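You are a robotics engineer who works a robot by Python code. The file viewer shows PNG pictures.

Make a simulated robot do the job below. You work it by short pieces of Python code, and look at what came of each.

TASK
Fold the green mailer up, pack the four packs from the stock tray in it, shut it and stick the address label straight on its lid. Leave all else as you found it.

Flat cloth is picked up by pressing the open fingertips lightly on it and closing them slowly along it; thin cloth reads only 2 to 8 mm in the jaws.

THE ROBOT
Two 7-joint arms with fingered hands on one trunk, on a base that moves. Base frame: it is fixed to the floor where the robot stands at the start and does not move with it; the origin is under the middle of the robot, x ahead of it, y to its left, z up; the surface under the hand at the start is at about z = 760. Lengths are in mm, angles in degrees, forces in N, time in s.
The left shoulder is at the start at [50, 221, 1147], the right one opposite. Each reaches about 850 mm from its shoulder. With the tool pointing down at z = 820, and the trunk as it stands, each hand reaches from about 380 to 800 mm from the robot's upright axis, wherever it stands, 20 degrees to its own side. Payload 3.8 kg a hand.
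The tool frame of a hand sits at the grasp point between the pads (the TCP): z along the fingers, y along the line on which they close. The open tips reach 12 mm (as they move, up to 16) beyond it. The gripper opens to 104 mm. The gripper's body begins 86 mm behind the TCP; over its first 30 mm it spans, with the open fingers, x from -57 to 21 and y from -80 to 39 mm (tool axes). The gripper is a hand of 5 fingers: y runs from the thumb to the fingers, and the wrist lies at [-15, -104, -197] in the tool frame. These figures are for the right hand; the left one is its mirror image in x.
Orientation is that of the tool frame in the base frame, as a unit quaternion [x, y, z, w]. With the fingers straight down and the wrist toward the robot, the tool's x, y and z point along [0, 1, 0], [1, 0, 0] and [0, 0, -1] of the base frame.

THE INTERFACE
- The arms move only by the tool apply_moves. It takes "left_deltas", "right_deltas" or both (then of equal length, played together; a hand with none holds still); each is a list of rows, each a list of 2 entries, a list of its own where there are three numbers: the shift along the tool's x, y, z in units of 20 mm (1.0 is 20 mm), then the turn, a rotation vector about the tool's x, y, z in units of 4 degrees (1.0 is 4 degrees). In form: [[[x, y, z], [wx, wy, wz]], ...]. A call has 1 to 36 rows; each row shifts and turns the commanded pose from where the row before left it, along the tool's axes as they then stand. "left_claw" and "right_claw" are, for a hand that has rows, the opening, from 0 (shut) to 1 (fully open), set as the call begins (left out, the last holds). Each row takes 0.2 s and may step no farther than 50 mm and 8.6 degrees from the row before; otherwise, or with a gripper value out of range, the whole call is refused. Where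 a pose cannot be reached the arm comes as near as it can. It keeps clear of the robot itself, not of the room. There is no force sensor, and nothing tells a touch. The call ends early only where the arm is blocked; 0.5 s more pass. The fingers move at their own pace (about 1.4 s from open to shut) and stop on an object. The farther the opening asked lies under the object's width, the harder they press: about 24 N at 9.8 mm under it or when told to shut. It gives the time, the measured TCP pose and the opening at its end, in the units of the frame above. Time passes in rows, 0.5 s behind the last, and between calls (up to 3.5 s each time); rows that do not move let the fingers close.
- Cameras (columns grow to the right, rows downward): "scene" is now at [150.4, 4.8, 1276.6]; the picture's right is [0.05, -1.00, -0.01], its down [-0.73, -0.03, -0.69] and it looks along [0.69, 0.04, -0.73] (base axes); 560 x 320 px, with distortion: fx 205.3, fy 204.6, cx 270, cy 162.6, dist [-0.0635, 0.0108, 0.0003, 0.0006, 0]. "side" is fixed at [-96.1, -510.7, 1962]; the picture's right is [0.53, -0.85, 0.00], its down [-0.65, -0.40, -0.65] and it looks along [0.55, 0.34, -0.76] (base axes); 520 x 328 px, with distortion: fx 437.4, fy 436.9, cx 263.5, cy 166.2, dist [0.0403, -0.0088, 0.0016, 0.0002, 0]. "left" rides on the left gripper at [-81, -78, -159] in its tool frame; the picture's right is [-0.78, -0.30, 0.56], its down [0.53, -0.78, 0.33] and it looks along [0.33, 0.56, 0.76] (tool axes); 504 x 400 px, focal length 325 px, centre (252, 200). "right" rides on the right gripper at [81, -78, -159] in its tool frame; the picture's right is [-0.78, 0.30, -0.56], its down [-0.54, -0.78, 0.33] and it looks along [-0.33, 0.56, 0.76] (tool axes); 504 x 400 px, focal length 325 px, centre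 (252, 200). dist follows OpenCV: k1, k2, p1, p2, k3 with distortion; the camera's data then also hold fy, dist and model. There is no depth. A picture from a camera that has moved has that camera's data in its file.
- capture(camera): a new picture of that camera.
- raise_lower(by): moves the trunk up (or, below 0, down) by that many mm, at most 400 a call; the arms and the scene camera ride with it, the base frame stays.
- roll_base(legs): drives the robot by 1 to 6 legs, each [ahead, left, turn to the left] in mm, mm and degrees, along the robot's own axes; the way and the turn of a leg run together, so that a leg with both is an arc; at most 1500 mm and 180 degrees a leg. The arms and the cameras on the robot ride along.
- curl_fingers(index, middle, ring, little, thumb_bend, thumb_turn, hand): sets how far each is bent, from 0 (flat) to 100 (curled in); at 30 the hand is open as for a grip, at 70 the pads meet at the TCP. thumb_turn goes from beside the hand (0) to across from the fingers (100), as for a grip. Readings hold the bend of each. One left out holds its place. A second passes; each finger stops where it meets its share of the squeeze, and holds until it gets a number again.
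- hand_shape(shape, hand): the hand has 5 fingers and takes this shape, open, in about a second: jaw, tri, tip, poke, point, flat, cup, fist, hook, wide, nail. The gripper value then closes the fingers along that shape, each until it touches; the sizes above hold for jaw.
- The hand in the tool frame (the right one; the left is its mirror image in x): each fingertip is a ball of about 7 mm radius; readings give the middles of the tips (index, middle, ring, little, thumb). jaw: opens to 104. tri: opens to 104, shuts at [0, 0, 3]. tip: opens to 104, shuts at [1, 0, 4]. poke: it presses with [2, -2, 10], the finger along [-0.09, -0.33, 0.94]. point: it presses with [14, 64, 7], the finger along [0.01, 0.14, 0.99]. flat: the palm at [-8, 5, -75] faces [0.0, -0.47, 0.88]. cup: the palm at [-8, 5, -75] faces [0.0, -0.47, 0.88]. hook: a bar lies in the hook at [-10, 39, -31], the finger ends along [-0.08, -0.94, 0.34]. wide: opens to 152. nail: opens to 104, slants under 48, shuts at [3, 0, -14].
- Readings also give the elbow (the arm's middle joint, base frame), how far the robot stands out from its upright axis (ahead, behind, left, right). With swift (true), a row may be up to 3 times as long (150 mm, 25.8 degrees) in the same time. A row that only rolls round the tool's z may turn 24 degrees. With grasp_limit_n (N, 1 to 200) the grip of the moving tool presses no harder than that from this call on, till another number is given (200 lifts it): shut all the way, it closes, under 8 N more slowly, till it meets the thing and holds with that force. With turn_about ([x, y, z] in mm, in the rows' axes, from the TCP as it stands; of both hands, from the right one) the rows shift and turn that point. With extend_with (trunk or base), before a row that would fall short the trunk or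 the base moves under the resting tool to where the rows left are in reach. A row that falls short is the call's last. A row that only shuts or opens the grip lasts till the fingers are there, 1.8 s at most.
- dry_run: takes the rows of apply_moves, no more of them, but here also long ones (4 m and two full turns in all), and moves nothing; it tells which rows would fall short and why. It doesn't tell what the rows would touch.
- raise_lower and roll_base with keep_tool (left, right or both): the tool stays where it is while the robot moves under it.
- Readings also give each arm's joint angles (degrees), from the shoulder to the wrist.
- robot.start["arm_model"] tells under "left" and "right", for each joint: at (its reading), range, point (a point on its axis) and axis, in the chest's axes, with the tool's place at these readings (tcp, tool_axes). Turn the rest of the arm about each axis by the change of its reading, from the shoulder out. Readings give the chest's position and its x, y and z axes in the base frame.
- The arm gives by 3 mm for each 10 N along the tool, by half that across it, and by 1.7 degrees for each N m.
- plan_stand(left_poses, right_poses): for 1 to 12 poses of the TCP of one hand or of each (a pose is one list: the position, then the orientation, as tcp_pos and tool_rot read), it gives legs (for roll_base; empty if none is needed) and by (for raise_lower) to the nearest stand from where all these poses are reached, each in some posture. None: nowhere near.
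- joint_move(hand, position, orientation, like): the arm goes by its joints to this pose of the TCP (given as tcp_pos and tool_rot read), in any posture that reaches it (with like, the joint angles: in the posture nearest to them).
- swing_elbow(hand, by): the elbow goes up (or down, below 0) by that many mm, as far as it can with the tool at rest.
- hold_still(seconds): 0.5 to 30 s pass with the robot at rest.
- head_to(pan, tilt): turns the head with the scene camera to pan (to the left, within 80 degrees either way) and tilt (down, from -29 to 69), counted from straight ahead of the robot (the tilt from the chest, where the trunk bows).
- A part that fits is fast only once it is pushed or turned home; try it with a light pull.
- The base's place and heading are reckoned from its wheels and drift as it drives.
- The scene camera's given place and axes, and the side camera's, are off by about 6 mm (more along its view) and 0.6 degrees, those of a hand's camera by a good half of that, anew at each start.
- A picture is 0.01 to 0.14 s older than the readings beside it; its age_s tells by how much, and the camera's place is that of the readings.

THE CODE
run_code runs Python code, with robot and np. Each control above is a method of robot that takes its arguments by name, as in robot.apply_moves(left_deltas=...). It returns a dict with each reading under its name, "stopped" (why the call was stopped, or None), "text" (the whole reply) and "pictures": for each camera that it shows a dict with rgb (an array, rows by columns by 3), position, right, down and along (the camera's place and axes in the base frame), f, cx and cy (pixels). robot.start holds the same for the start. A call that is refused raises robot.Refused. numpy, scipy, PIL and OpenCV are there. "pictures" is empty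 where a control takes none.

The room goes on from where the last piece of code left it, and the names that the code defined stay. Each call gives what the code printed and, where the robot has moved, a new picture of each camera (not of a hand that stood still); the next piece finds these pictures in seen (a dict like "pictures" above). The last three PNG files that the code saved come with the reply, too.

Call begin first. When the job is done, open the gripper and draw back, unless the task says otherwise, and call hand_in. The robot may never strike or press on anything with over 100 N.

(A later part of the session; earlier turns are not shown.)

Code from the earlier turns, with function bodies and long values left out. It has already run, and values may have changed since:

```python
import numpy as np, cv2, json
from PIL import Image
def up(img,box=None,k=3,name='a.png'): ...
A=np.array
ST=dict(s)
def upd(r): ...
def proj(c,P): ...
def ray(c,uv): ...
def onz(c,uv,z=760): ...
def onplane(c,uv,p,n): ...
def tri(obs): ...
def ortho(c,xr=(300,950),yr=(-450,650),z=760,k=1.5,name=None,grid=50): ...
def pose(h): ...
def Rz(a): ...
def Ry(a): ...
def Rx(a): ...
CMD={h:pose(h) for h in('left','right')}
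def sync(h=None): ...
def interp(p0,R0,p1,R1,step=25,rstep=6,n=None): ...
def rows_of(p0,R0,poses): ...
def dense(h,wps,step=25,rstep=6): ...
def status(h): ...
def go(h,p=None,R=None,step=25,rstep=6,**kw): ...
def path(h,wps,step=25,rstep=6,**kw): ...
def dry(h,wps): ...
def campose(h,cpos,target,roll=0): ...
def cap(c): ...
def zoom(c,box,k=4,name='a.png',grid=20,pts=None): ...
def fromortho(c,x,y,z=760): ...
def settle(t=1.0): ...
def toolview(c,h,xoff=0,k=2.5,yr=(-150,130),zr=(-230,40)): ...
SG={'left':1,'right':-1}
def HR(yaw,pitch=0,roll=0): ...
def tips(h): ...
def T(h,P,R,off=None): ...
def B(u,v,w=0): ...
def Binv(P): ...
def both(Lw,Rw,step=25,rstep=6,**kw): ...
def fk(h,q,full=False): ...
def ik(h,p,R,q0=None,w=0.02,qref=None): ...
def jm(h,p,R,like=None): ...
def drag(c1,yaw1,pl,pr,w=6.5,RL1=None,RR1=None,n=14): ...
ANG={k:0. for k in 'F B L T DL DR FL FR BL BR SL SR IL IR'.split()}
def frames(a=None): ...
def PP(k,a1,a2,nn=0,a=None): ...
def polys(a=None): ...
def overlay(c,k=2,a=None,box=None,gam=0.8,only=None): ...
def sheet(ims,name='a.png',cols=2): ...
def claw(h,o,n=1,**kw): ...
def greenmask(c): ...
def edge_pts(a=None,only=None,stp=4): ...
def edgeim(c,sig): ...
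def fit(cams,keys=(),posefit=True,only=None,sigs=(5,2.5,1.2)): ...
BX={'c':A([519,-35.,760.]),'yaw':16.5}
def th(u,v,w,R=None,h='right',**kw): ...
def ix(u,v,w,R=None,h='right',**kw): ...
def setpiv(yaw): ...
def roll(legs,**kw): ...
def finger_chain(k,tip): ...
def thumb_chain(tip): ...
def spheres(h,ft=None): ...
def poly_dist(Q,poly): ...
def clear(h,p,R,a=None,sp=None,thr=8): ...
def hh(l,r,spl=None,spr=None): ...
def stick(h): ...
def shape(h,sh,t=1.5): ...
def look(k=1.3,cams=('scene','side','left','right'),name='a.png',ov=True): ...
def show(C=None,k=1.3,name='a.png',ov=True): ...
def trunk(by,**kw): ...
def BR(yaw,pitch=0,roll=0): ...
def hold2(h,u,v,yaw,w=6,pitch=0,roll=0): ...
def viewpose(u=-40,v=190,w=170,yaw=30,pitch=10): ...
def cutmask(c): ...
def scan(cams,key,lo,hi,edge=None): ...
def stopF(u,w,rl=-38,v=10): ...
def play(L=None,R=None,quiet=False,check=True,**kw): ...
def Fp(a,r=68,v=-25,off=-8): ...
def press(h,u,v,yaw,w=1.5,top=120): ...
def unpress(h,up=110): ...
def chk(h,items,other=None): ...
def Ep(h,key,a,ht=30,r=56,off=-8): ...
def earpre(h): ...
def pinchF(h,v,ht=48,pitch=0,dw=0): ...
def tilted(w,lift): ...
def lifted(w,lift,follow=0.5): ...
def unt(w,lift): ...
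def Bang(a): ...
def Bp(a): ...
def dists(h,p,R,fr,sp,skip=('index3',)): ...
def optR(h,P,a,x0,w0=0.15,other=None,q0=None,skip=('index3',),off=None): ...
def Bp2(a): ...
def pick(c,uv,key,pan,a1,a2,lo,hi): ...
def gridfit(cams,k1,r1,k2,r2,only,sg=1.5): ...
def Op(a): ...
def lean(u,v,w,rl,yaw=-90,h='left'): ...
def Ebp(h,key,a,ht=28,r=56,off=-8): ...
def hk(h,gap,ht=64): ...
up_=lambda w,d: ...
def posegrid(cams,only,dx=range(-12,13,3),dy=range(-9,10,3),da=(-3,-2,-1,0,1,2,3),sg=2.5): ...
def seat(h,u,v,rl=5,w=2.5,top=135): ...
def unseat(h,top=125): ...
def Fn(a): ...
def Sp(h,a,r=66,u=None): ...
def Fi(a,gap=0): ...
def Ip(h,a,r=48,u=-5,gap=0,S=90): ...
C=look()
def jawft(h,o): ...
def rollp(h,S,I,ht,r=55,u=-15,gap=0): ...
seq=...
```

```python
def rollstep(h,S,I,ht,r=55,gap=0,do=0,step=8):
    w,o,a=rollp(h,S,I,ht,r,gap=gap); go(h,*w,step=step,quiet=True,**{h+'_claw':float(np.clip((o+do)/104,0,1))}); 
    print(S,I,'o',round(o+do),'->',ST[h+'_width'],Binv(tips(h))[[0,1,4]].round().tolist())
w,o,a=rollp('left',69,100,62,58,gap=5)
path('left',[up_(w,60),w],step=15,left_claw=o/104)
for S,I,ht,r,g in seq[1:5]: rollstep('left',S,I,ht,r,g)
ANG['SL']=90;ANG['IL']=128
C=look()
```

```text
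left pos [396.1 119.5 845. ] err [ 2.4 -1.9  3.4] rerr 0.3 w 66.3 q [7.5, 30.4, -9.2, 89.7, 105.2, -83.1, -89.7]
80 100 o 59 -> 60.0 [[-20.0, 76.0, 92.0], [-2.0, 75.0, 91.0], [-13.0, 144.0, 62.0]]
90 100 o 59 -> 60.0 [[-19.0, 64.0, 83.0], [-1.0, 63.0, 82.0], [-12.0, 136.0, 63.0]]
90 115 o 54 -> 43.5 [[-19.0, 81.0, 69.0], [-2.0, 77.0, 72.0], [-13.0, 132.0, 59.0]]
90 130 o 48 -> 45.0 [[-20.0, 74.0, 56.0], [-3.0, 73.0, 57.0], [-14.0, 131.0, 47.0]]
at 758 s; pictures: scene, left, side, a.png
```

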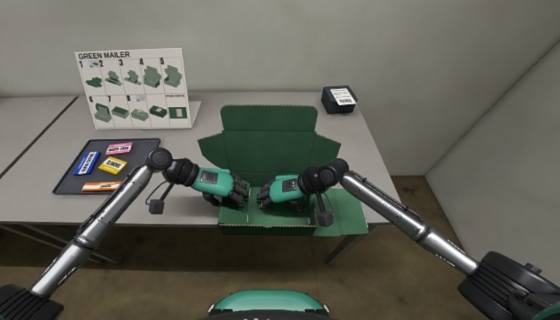

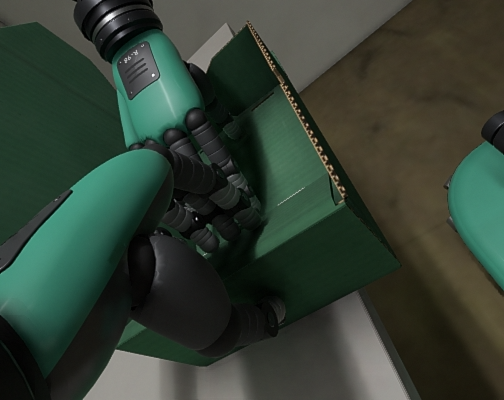

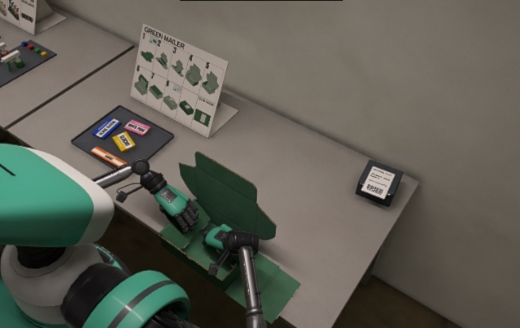

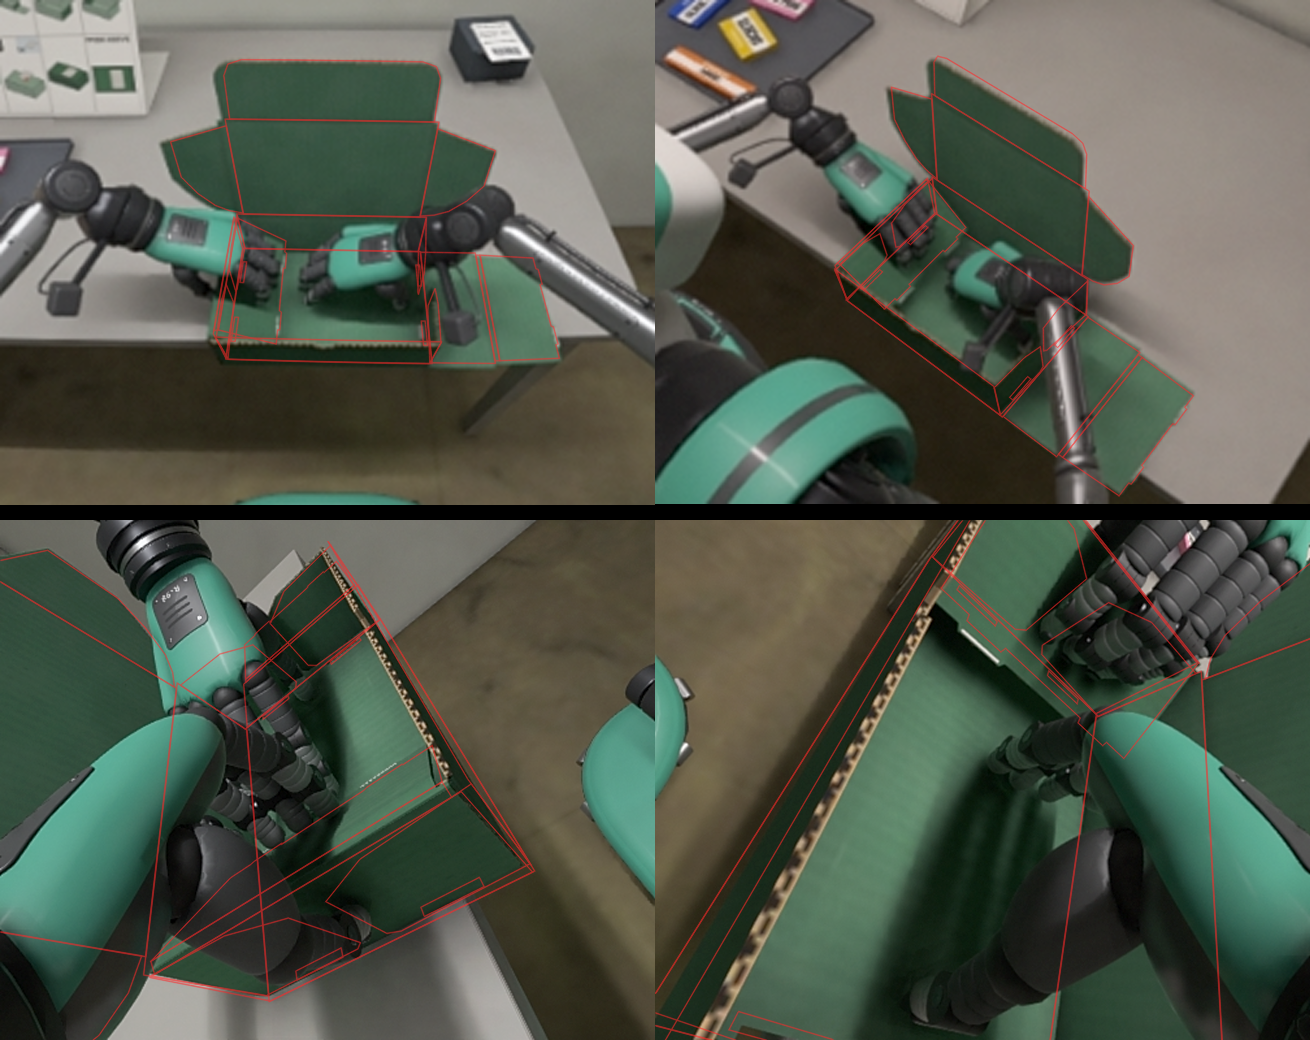

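```python
for S,I,ht,r,g in seq[5:8]: rollstep('left',S,I,ht,r,g)
ANG['IL']=170
C=look()
```

```text
90 145 o 38 -> 37.0 [[-19.0, 85.0, 42.0], [-2.0, 80.0, 43.0], [-12.0, 133.0, 36.0]]
90 160 o 26 -> 28.8 [[-19.0, 97.0, 36.0], [-1.0, 94.0, 38.0], [-12.0, 132.0, 35.0]]
90 172 o 16 -> 23.8 [[-18.0, 98.0, 35.0], [-1.0, 98.0, 35.0], [-12.0, 131.0, 35.0]]
at 763 s; pictures: scene, left, side, a.png
```

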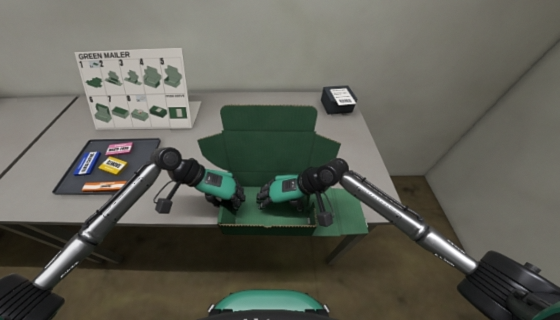

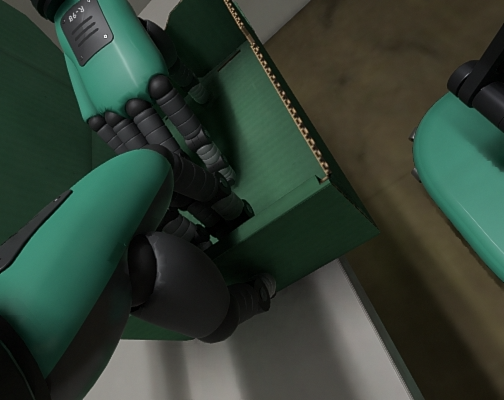

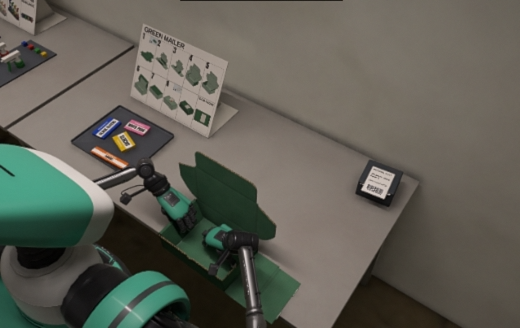

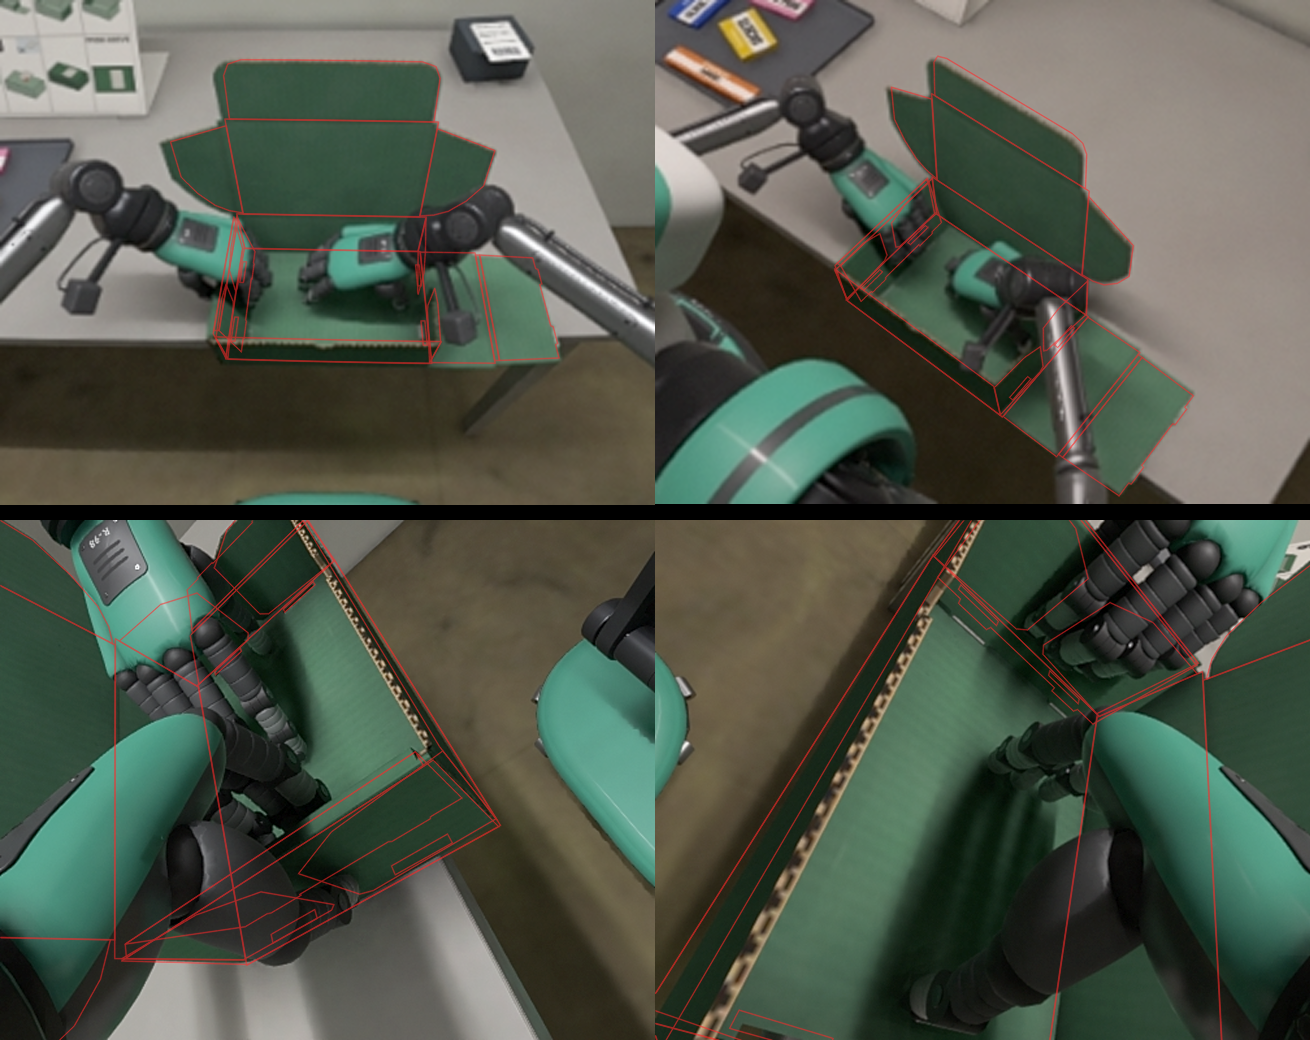

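```python
w,o,a=rollp('left',90,180,26,53)
go('left',*w,step=3,left_claw=0.0); settle(2); print(ST['left_width'],Binv(tips('left')).round().tolist())
ANG['IL']=178
C=look()
def crop(c,box,k=4,gam=0.6): return Image.fromarray(np.clip((c['rgb'][box[1]:box[3],box[0]:box[2]]/255.)**gam*255,0,255).astype('uint8')).resize((int((box[2]-box[0])*k),int((box[3]-box[1])*k)),Image.BICUBIC)
crop(C['right'],(190,0,504,220)).save('b.png')
```

```text
left pos [395.7 107.3 797.9] err [ 2.7 -6.3  7.8] rerr 0.8 w 23.1 q [16.5, 35.0, -28.8, 103.1, 68.3, -77.8, -61.8]
23.1 [[-18.0, 100.0, 34.0], [-1.0, 99.0, 37.0], [16.0, 101.0, 38.0], [31.0, 101.0, 49.0], [-12.0, 132.0, 36.0]]
at 768 s; pictures: scene, side, a.png, b.png
```

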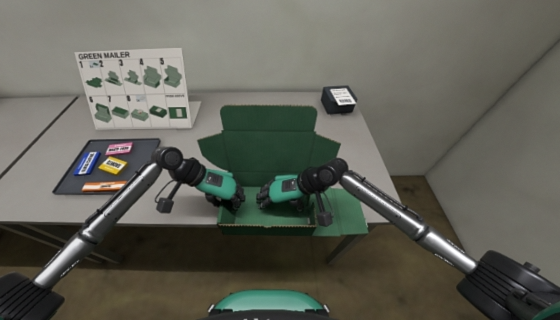

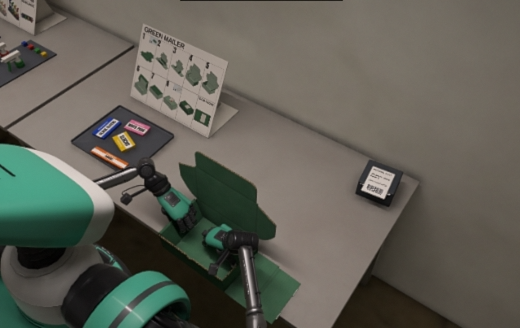

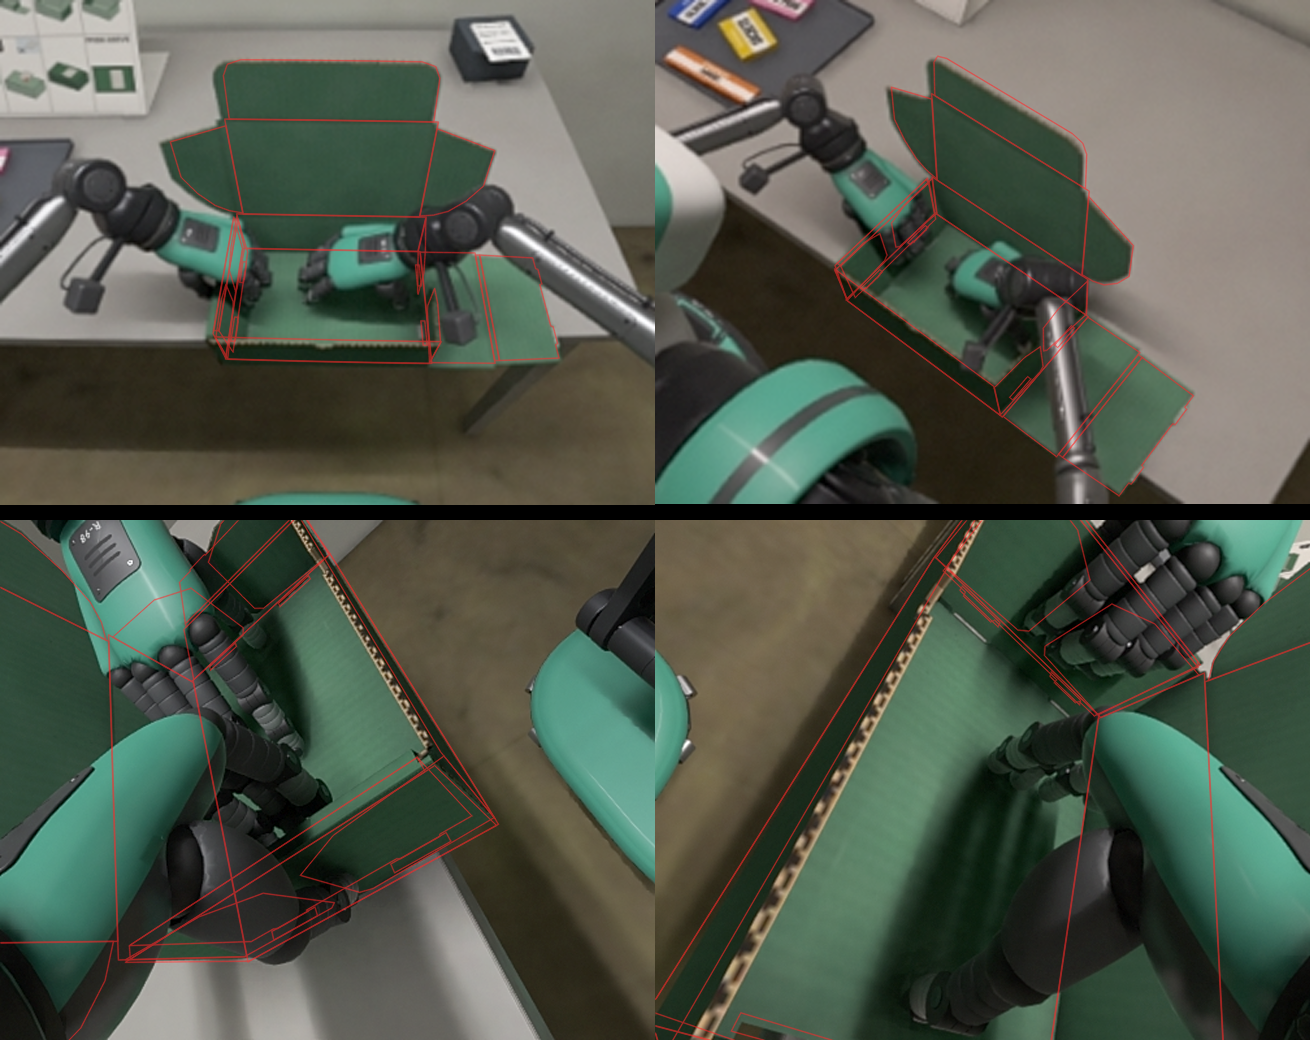

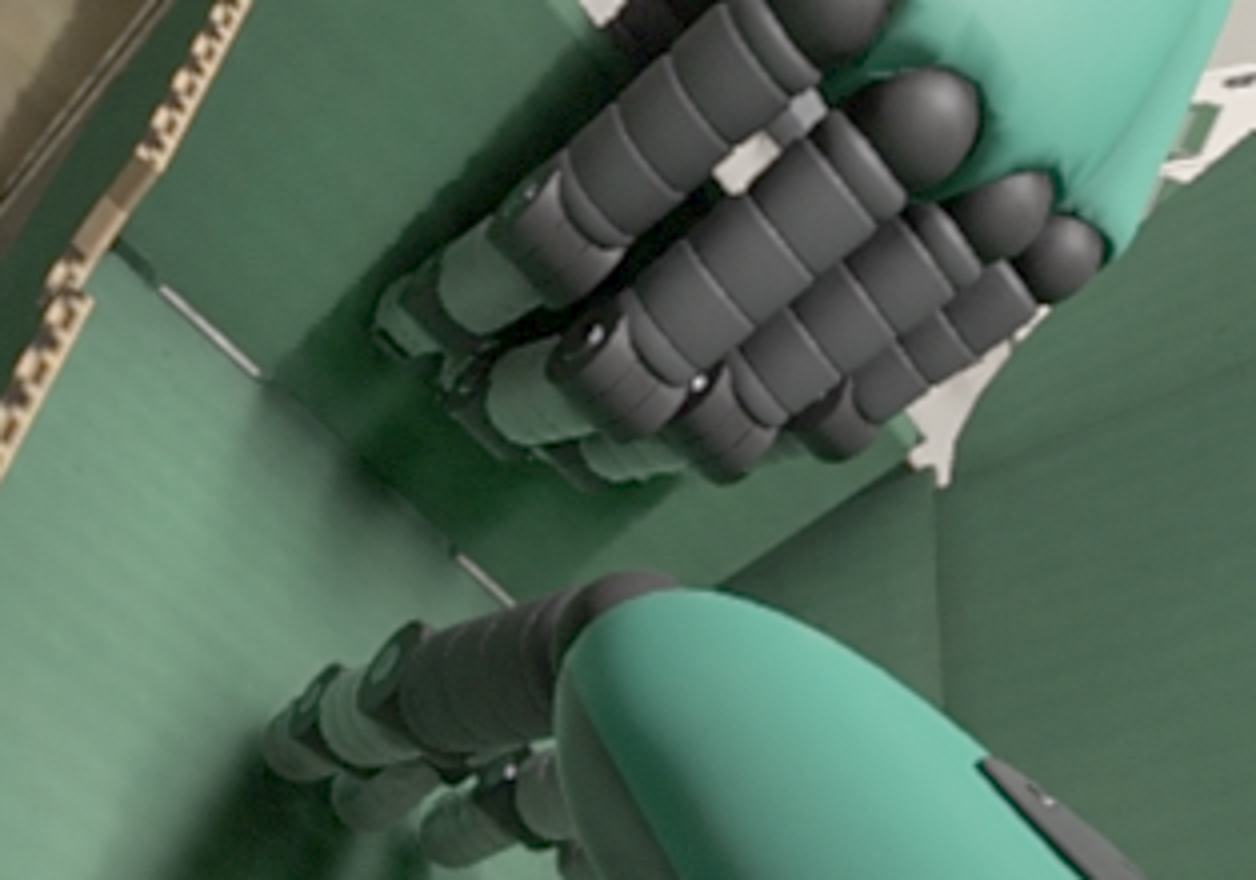

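```python
p,R=CMD['left']
for dz in (4,8,11):
    go('left',p+A([0,0,dz])+Rz(BX['yaw']).apply([0,-2,0]),R,step=2); print(Binv(tips('left')).round()[[0,1,4]].tolist())
settle(1); status('left')
C=look(); crop(C['right'],(190,0,504,220)).save('b.png')
```

```text
left pos [395.2 107.7 798.3] err [ 2.4 -3.9  4.2] rerr 0.7 w 23.0 q [16.6, 35.1, -28.9, 103.4, 68.1, -78.0, -61.3]
[[-18.0, 100.0, 34.0], [-2.0, 100.0, 37.0], [-13.0, 133.0, 36.0]]
left pos [394.6 108.7 799.2] err [ 1.8 -2.9  1.1] rerr 0.6 w 22.8 q [16.5, 35.3, -28.8, 103.7, 68.1, -78.2, -61.0]
[[-19.0, 101.0, 35.0], [-2.0, 101.0, 38.0], [-13.0, 134.0, 37.0]]
left pos [394.1 109.2 801.3] err [ 1.3 -2.4  0.2] rerr 0.6 w 22.4 q [16.6, 35.4, -28.8, 104.0, 68.1, -78.4, -60.7]
[[-19.0, 102.0, 36.0], [-3.0, 101.0, 40.0], [-14.0, 134.0, 39.0]]
left pos [394.1 109.3 801. ] err [ 1.3 -2.3 -0.1] rerr 0.6 w 22.3 q [16.6, 35.4, -28.8, 103.9, 68.1, -78.4, -60.7]
at 774 s; pictures: scene, side, a.png, b.png
```

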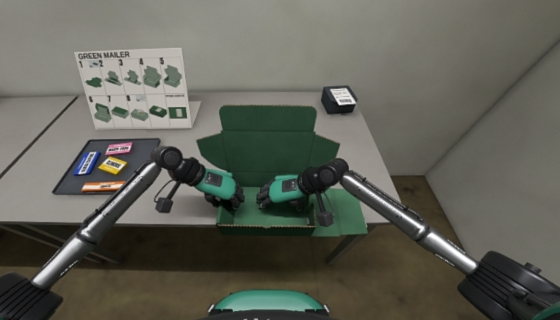

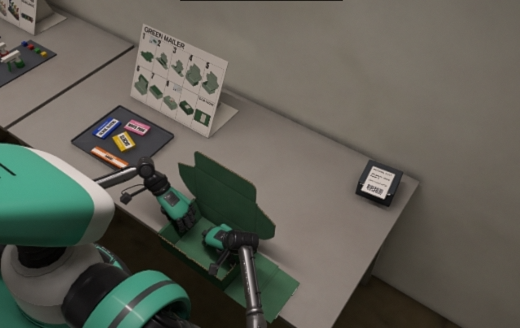

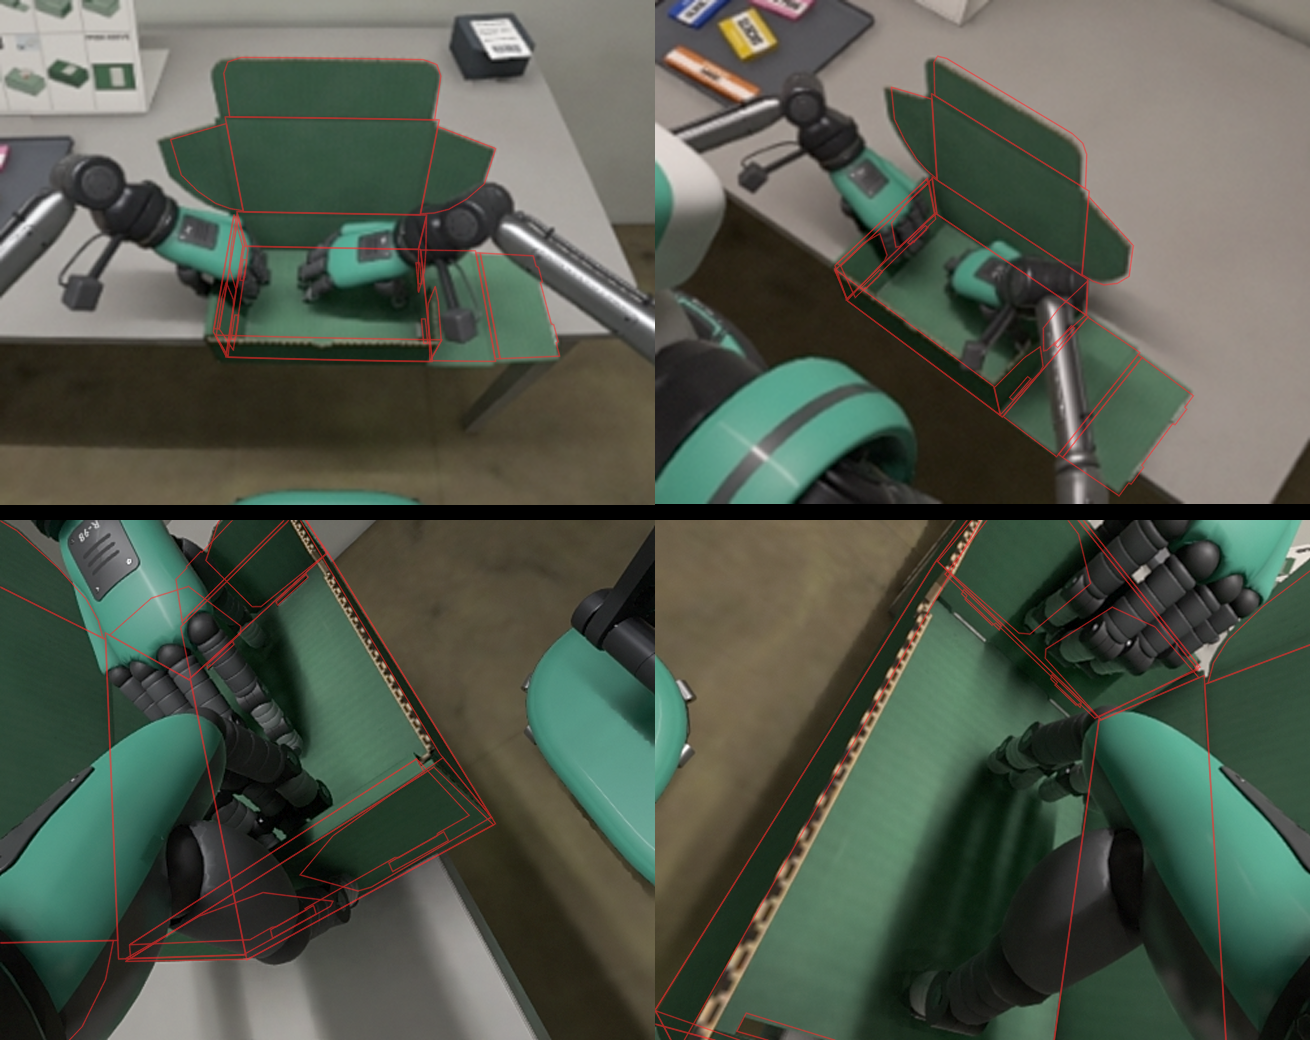

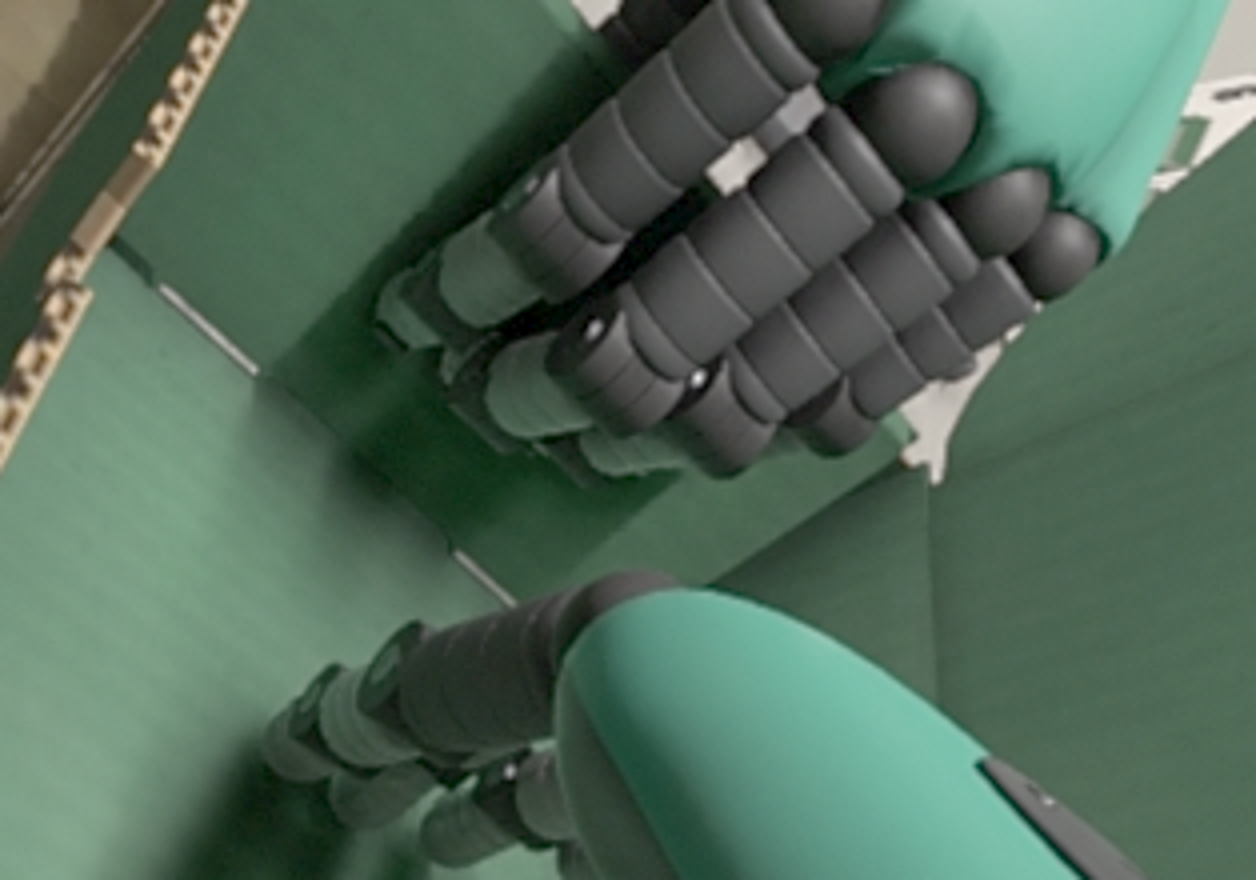

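```python
claw('left',36/104,n=3,grasp_limit_n=200); print(ST['left_width'],Binv(tips('left')).round()[[0,1,4]].tolist())
c1=cap('right')
w=(B(-15,115,17),BR(-90,6))
print(clear('left',*w,{'IL':163}))
go('left',*w,step=4); print(Binv(tips('left')).round()[[0,1,4]].tolist())
c2=cap('right')
sheet([crop(c,(190,0,504,220),2) for c in (c1,c2)],'b.png')
```

```text
37.3 [[-20.0, 96.0, 38.0], [-2.0, 94.0, 39.0], [-14.0, 148.0, 42.0]]
{'floor': ('index3', 6.2), 'FL': ('thumb3', 6.6), 'SL': ('thumb3', 5.9), 'IL': ('index3', 2.9), 'table': ('thumb3', 3.7)}
left pos [393.2 104.1 779.7] err [ 1.  -1.1  2.7] rerr 0.5 w 34.7 q [13.5, 33.9, -26.3, 98.7, 74.3, -73.9, -69.7]
[[-20.0, 88.0, 18.0], [-2.0, 88.0, 18.0], [-14.0, 140.0, 14.0]]
Traceback (most recent call last):
  File "code109", line 8, in <module>
    sheet([crop(c,(190,0,504,220),2) for c in (c1,c2)],'b.png')
    ~~~~~^^^^^^^^^^^^^^^^^^^^^^^^^^^^^^^^^^^^^^^^^^^^^^^^^^^^^^
  File "code22", line 45, in sheet
    H=max(i.shape[0] for i in ims); W=max(i.shape[1] for i in ims); rows=(len(ims)+cols-1)//cols
  File "code22", line 45, in <genexpr>
    H=max(i.shape[0] for i in ims); W=max(i.shape[1] for i in ims); rows=(len(ims)+cols-1)//cols
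          ^^^^^^^
AttributeError: 'Image' object has no attribute 'shape'. Did you mean: 'save'?
at 780 s; pictures: scene, left, side
```

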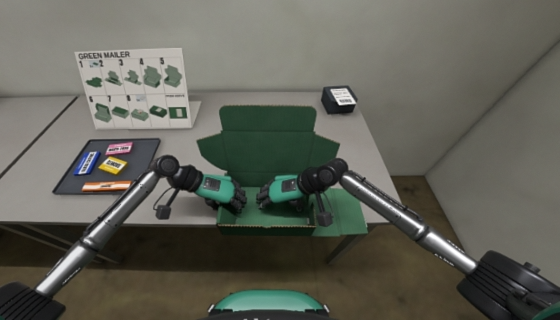

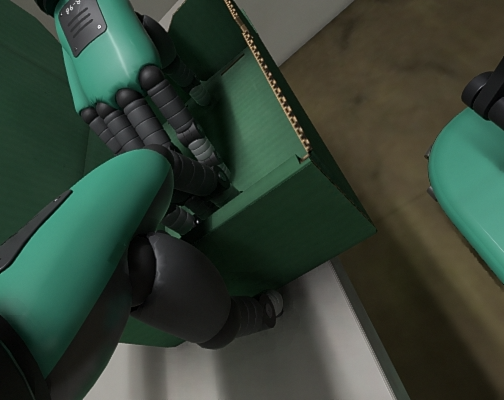

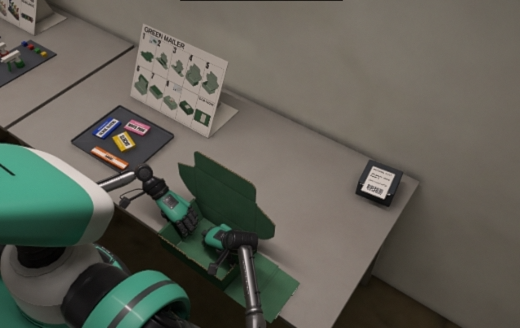

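```python
def crop(c,box,k=4,gam=0.6): return A(Image.fromarray(np.clip((c['rgb'][box[1]:box[3],box[0]:box[2]]/255.)**gam*255,0,255).astype('uint8')).resize((int((box[2]-box[0])*k),int((box[3]-box[1])*k)),Image.BICUBIC))
claw('left',0,n=6); settle(1); status('left'); print(Binv(tips('left')).round()[[0,1,2,4]].tolist()); c3=cap('right')
sheet([crop(c,(190,0,440,200),2.6) for c in (c1,c2,c3)],'b.png')
```

```text
left pos [394.7 107.3 777.6] err [2.5 2.1 0.6] rerr 0.4 w 22.4 q [13.4, 34.1, -26.2, 98.5, 74.2, -74.0, -70.0]
[[-18.0, 101.0, 16.0], [-2.0, 100.0, 16.0], [14.0, 100.0, 19.0], [-13.0, 133.0, 14.0]]
at 785 s; pictures: scene, left, side, b.png
```

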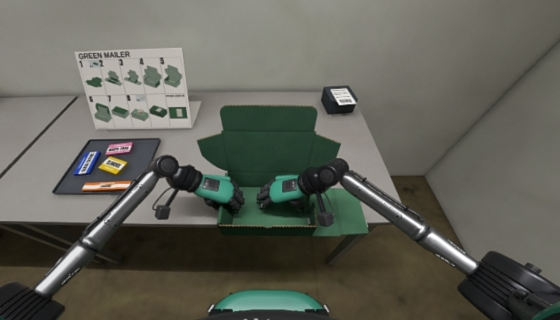

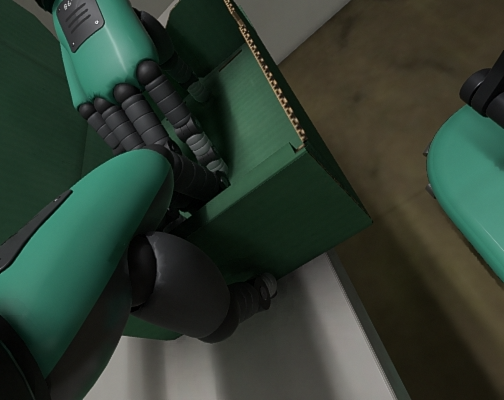

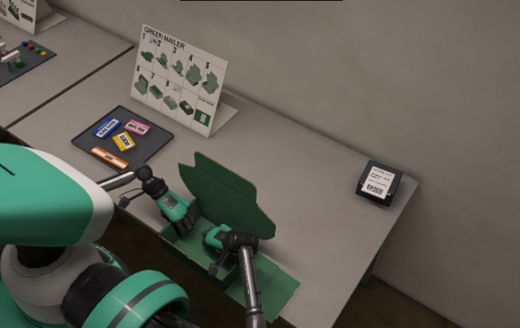

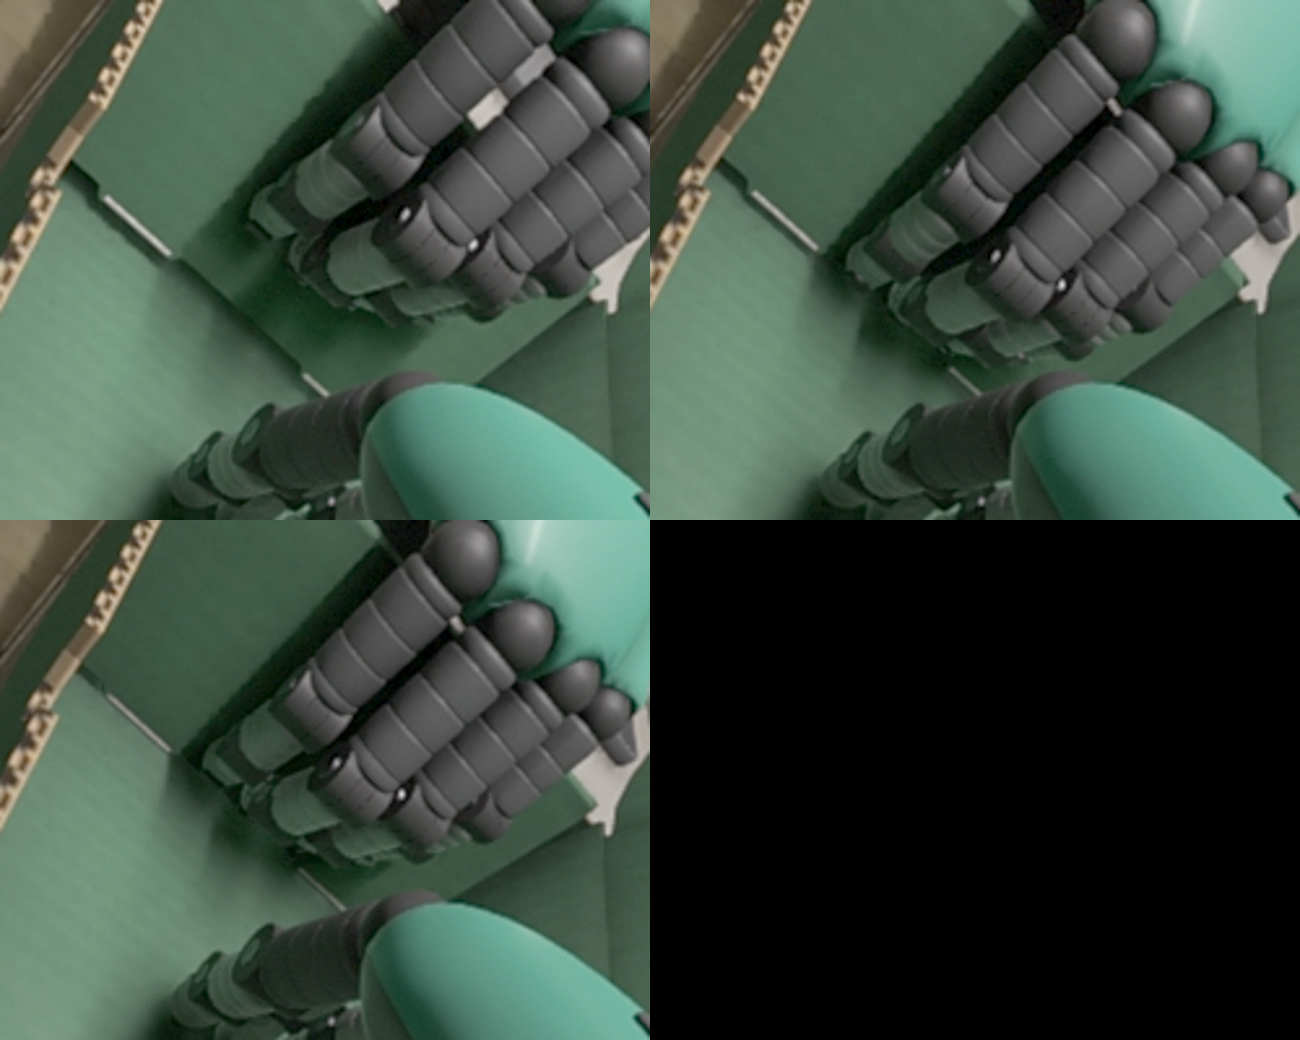

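```python
cs=[]
for pt,dz in ((10,1),(14,2),(18,3)):
    go('left',B(-15,117,17+dz),BR(-90,pt),step=2,rstep=2); settle(1); print(ST['left_width'],Binv(tips('left')).round()[[0,1,2,4]].tolist()); cs.append(cap('right'))
sheet([crop(c,(190,0,440,200),2.6) for c in [c3]+cs],'b.png')
```

```text
left pos [395.  109.2 778.5] err [2.6 2.  0.5] rerr 0.4 w 20.9 q [12.4, 33.9, -24.3, 96.6, 78.6, -73.8, -74.0]
20.8 [[-18.0, 102.0, 19.0], [-4.0, 103.0, 18.0], [14.0, 105.0, 21.0], [-13.0, 132.0, 15.0]]
left pos [393.6 110.1 778.1] err [ 1.2  2.9 -0.9] rerr 0.4 w 17.6 q [11.2, 33.4, -22.5, 95.0, 82.5, -73.7, -77.5]
15.9 [[-20.0, 108.0, 20.0], [-3.0, 105.0, 19.0], [13.0, 108.0, 22.0], [-15.0, 131.0, 15.0]]
left pos [393.4 109.4 777.2] err [ 1.   2.2 -2.8] rerr 1.6 w 15.2 q [10.9, 32.9, -21.3, 93.1, 85.8, -74.5, -80.9]
15.2 [[-19.0, 107.0, 19.0], [-3.0, 107.0, 18.0], [13.0, 108.0, 21.0], [-15.0, 130.0, 12.0]]
at 793 s; pictures: scene, left, side, b.png
```

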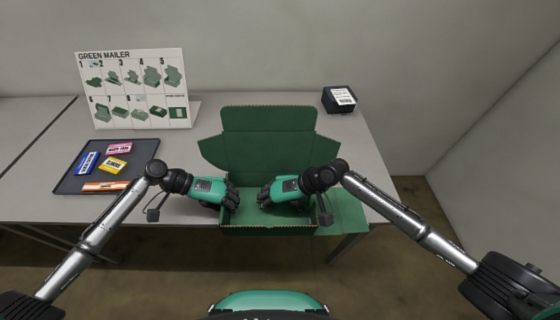

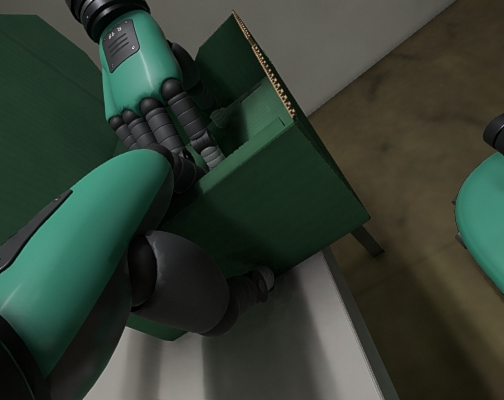

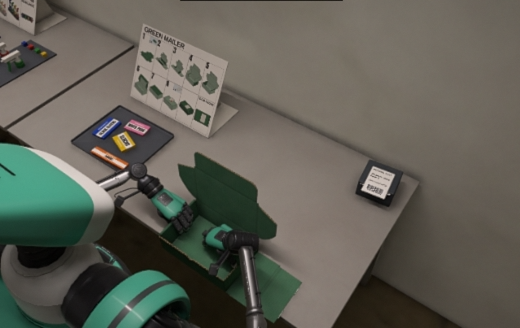

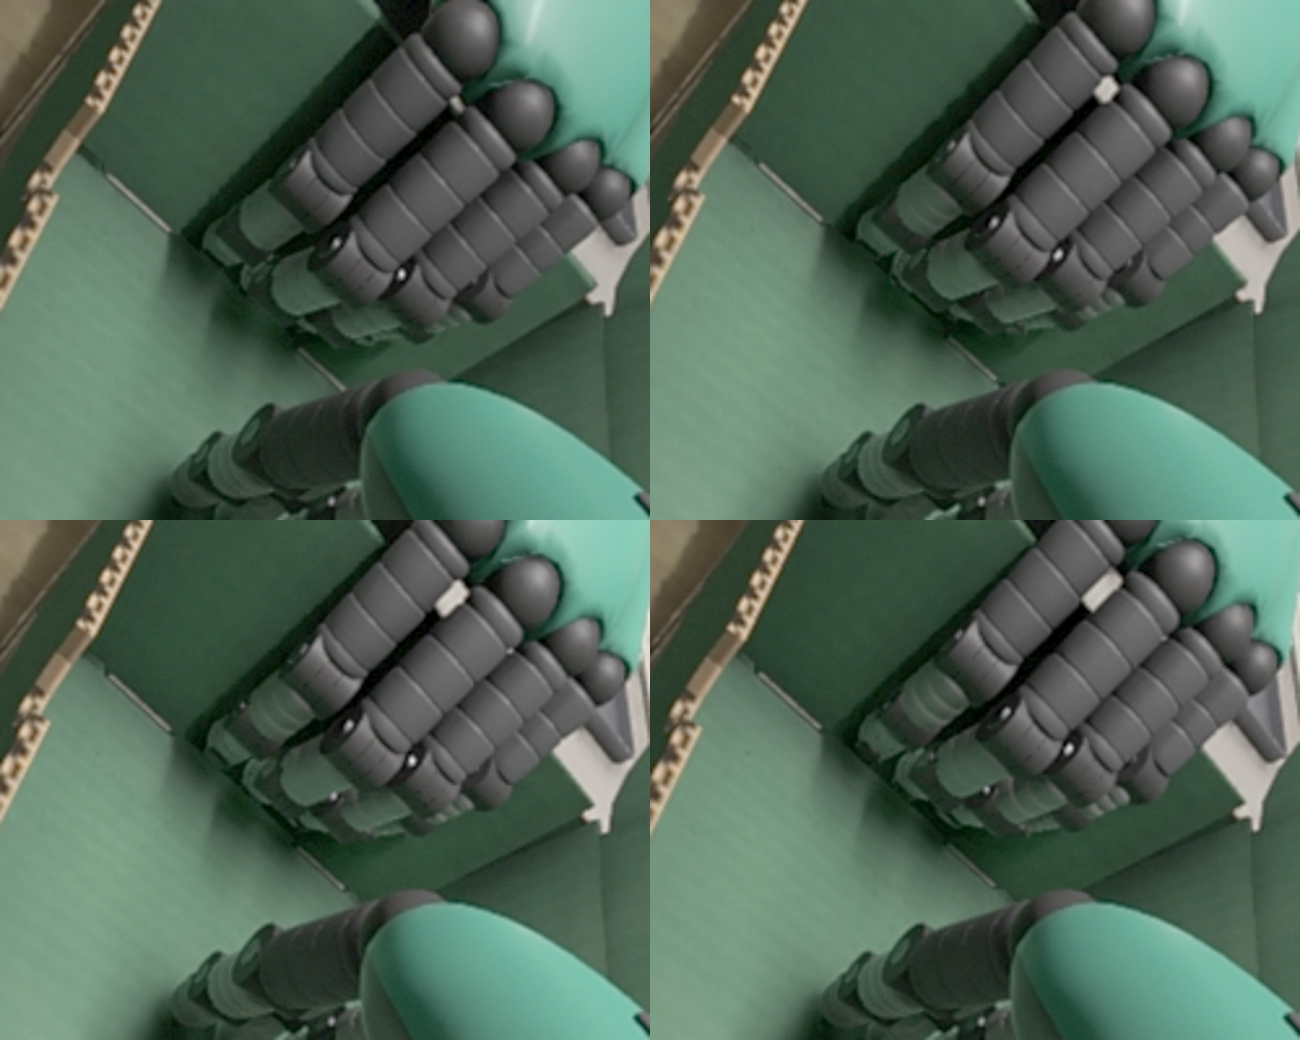

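```python
cs=[]
for pt,dz in ((12,1),(6,0),(0,-1),(-4,-2)):
    go('left',B(-15,119,17+dz),BR(-90,pt),step=2,rstep=2); settle(0.5); print(ST['left_width'],Binv(tips('left')).round()[[0,1,2,4]].tolist()); cs.append(cap('right'))
sheet([crop(c,(190,0,440,200),2.6) for c in cs],'b.png')
```

```text
left pos [392.4 111.5 777.4] err [-0.2  2.3 -0.6] rerr 0.3 w 12.7 q [11.5, 33.9, -23.1, 95.8, 81.1, -73.7, -76.5]
10.8 [[-22.0, 110.0, 17.0], [-4.0, 111.0, 17.0], [12.0, 110.0, 21.0], [-16.0, 130.0, 15.0]]
left pos [392.4 111.1 777.6] err [-0.2  1.9  0.6] rerr 0.1 w 10.6 q [13.3, 34.5, -26.0, 98.4, 75.1, -74.1, -70.5]
9.1 [[-22.0, 111.0, 16.0], [-4.0, 111.0, 18.0], [12.0, 110.0, 21.0], [-15.0, 130.0, 15.0]]
left pos [393.6 110.  777.3] err [1.  0.8 1.3] rerr 0.4 w 9.0 q [15.3, 34.7, -29.1, 100.6, 68.6, -75.2, -64.6]
8.7 [[-20.0, 110.0, 15.0], [-2.0, 110.0, 14.0], [13.0, 109.0, 18.0], [-14.0, 129.0, 15.0]]
left pos [393.7 109.2 778.1] err [ 1.1 -0.   3.1] rerr 0.4 w 8.3 q [17.0, 34.4, -31.4, 101.4, 64.5, -76.7, -61.2]
8.3 [[-20.0, 110.0, 16.0], [-4.0, 111.0, 15.0], [15.0, 109.0, 19.0], [-14.0, 128.0, 17.0]]
at 802 s; pictures: scene, left, side, b.png
```

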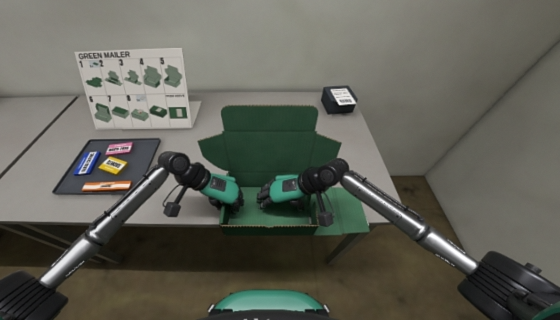

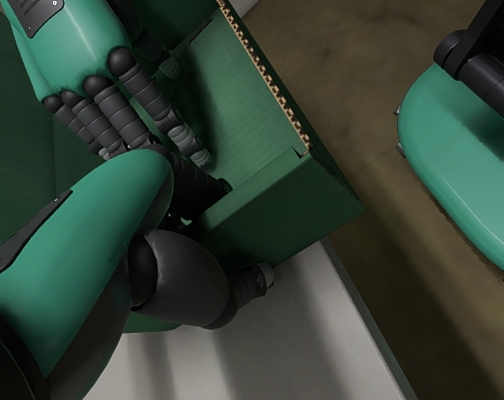

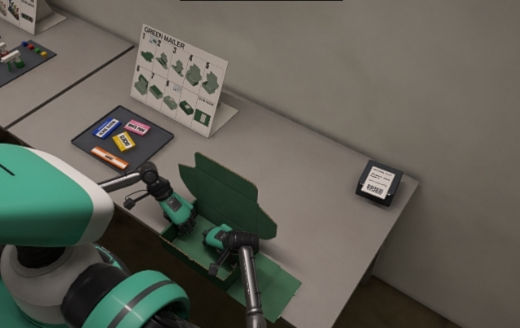

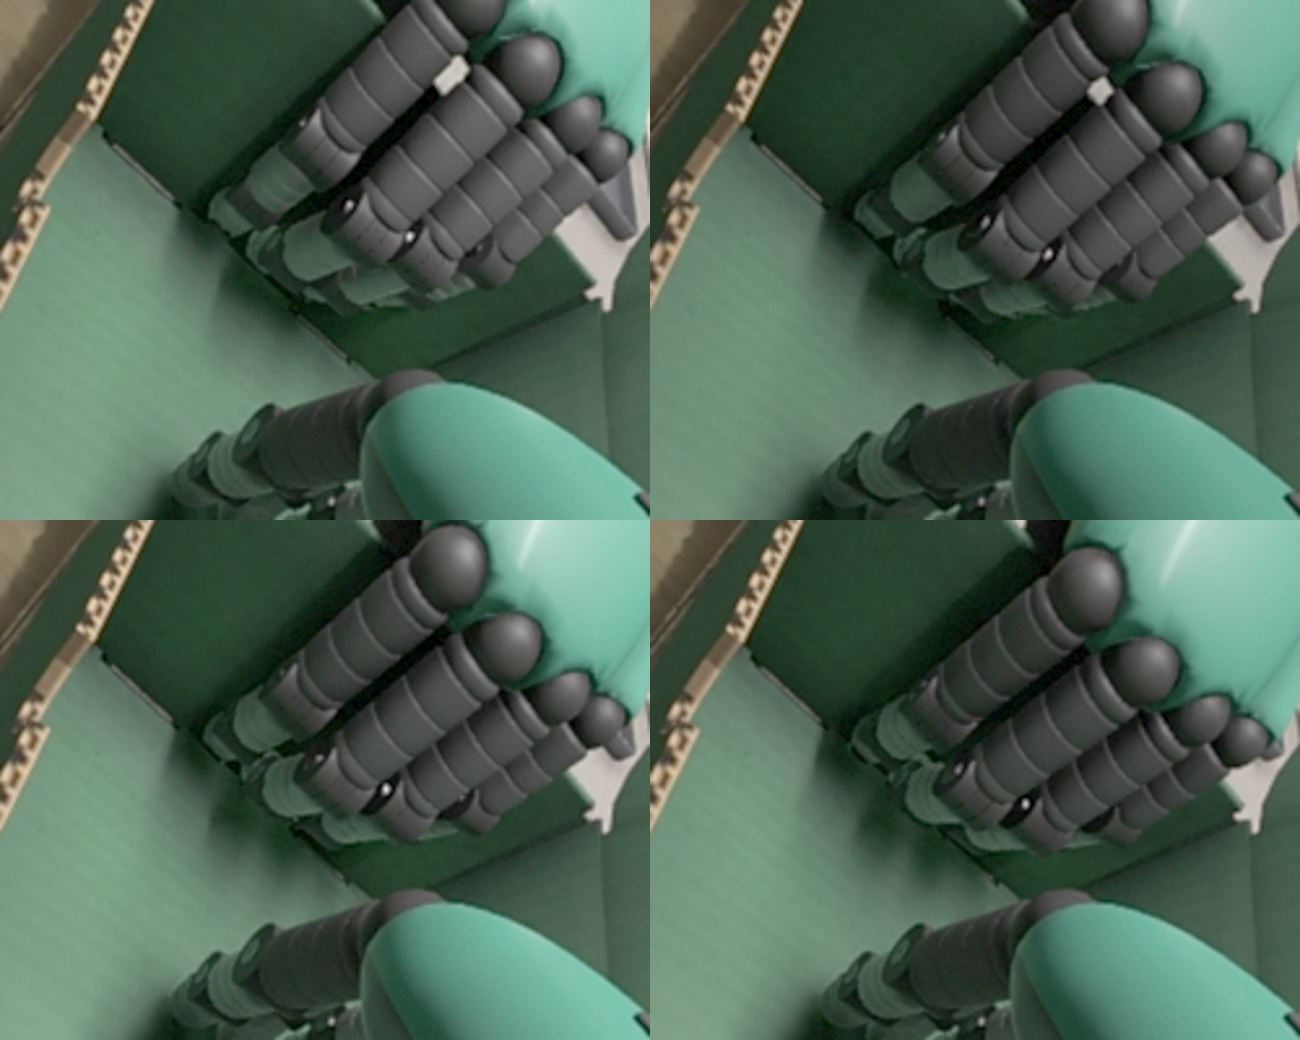

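```python
settle(4)
go('left',B(-15,119,18),BR(-90,0),step=2,rstep=2,quiet=True)
claw('left',45/104,n=4); settle(1.5)
c1=cap('right')
go('left',B(-15,119,120),BR(-90,0),step=12)
ANG['SL']=90; ANG['IL']=180
C=look(); sheet([crop(c,(190,0,440,200),2.6) for c in (c1,C['right'])],'b.png')
```

```text
left pos [393.1 109.2 881.5] err [ 0.5 -0.   1.5] rerr 0.4 w 45.6 q [20.8, 38.3, -25.3, 112.7, 73.7, -85.0, -52.9]
at 815 s; pictures: scene, left, side, a.png, b.png
```

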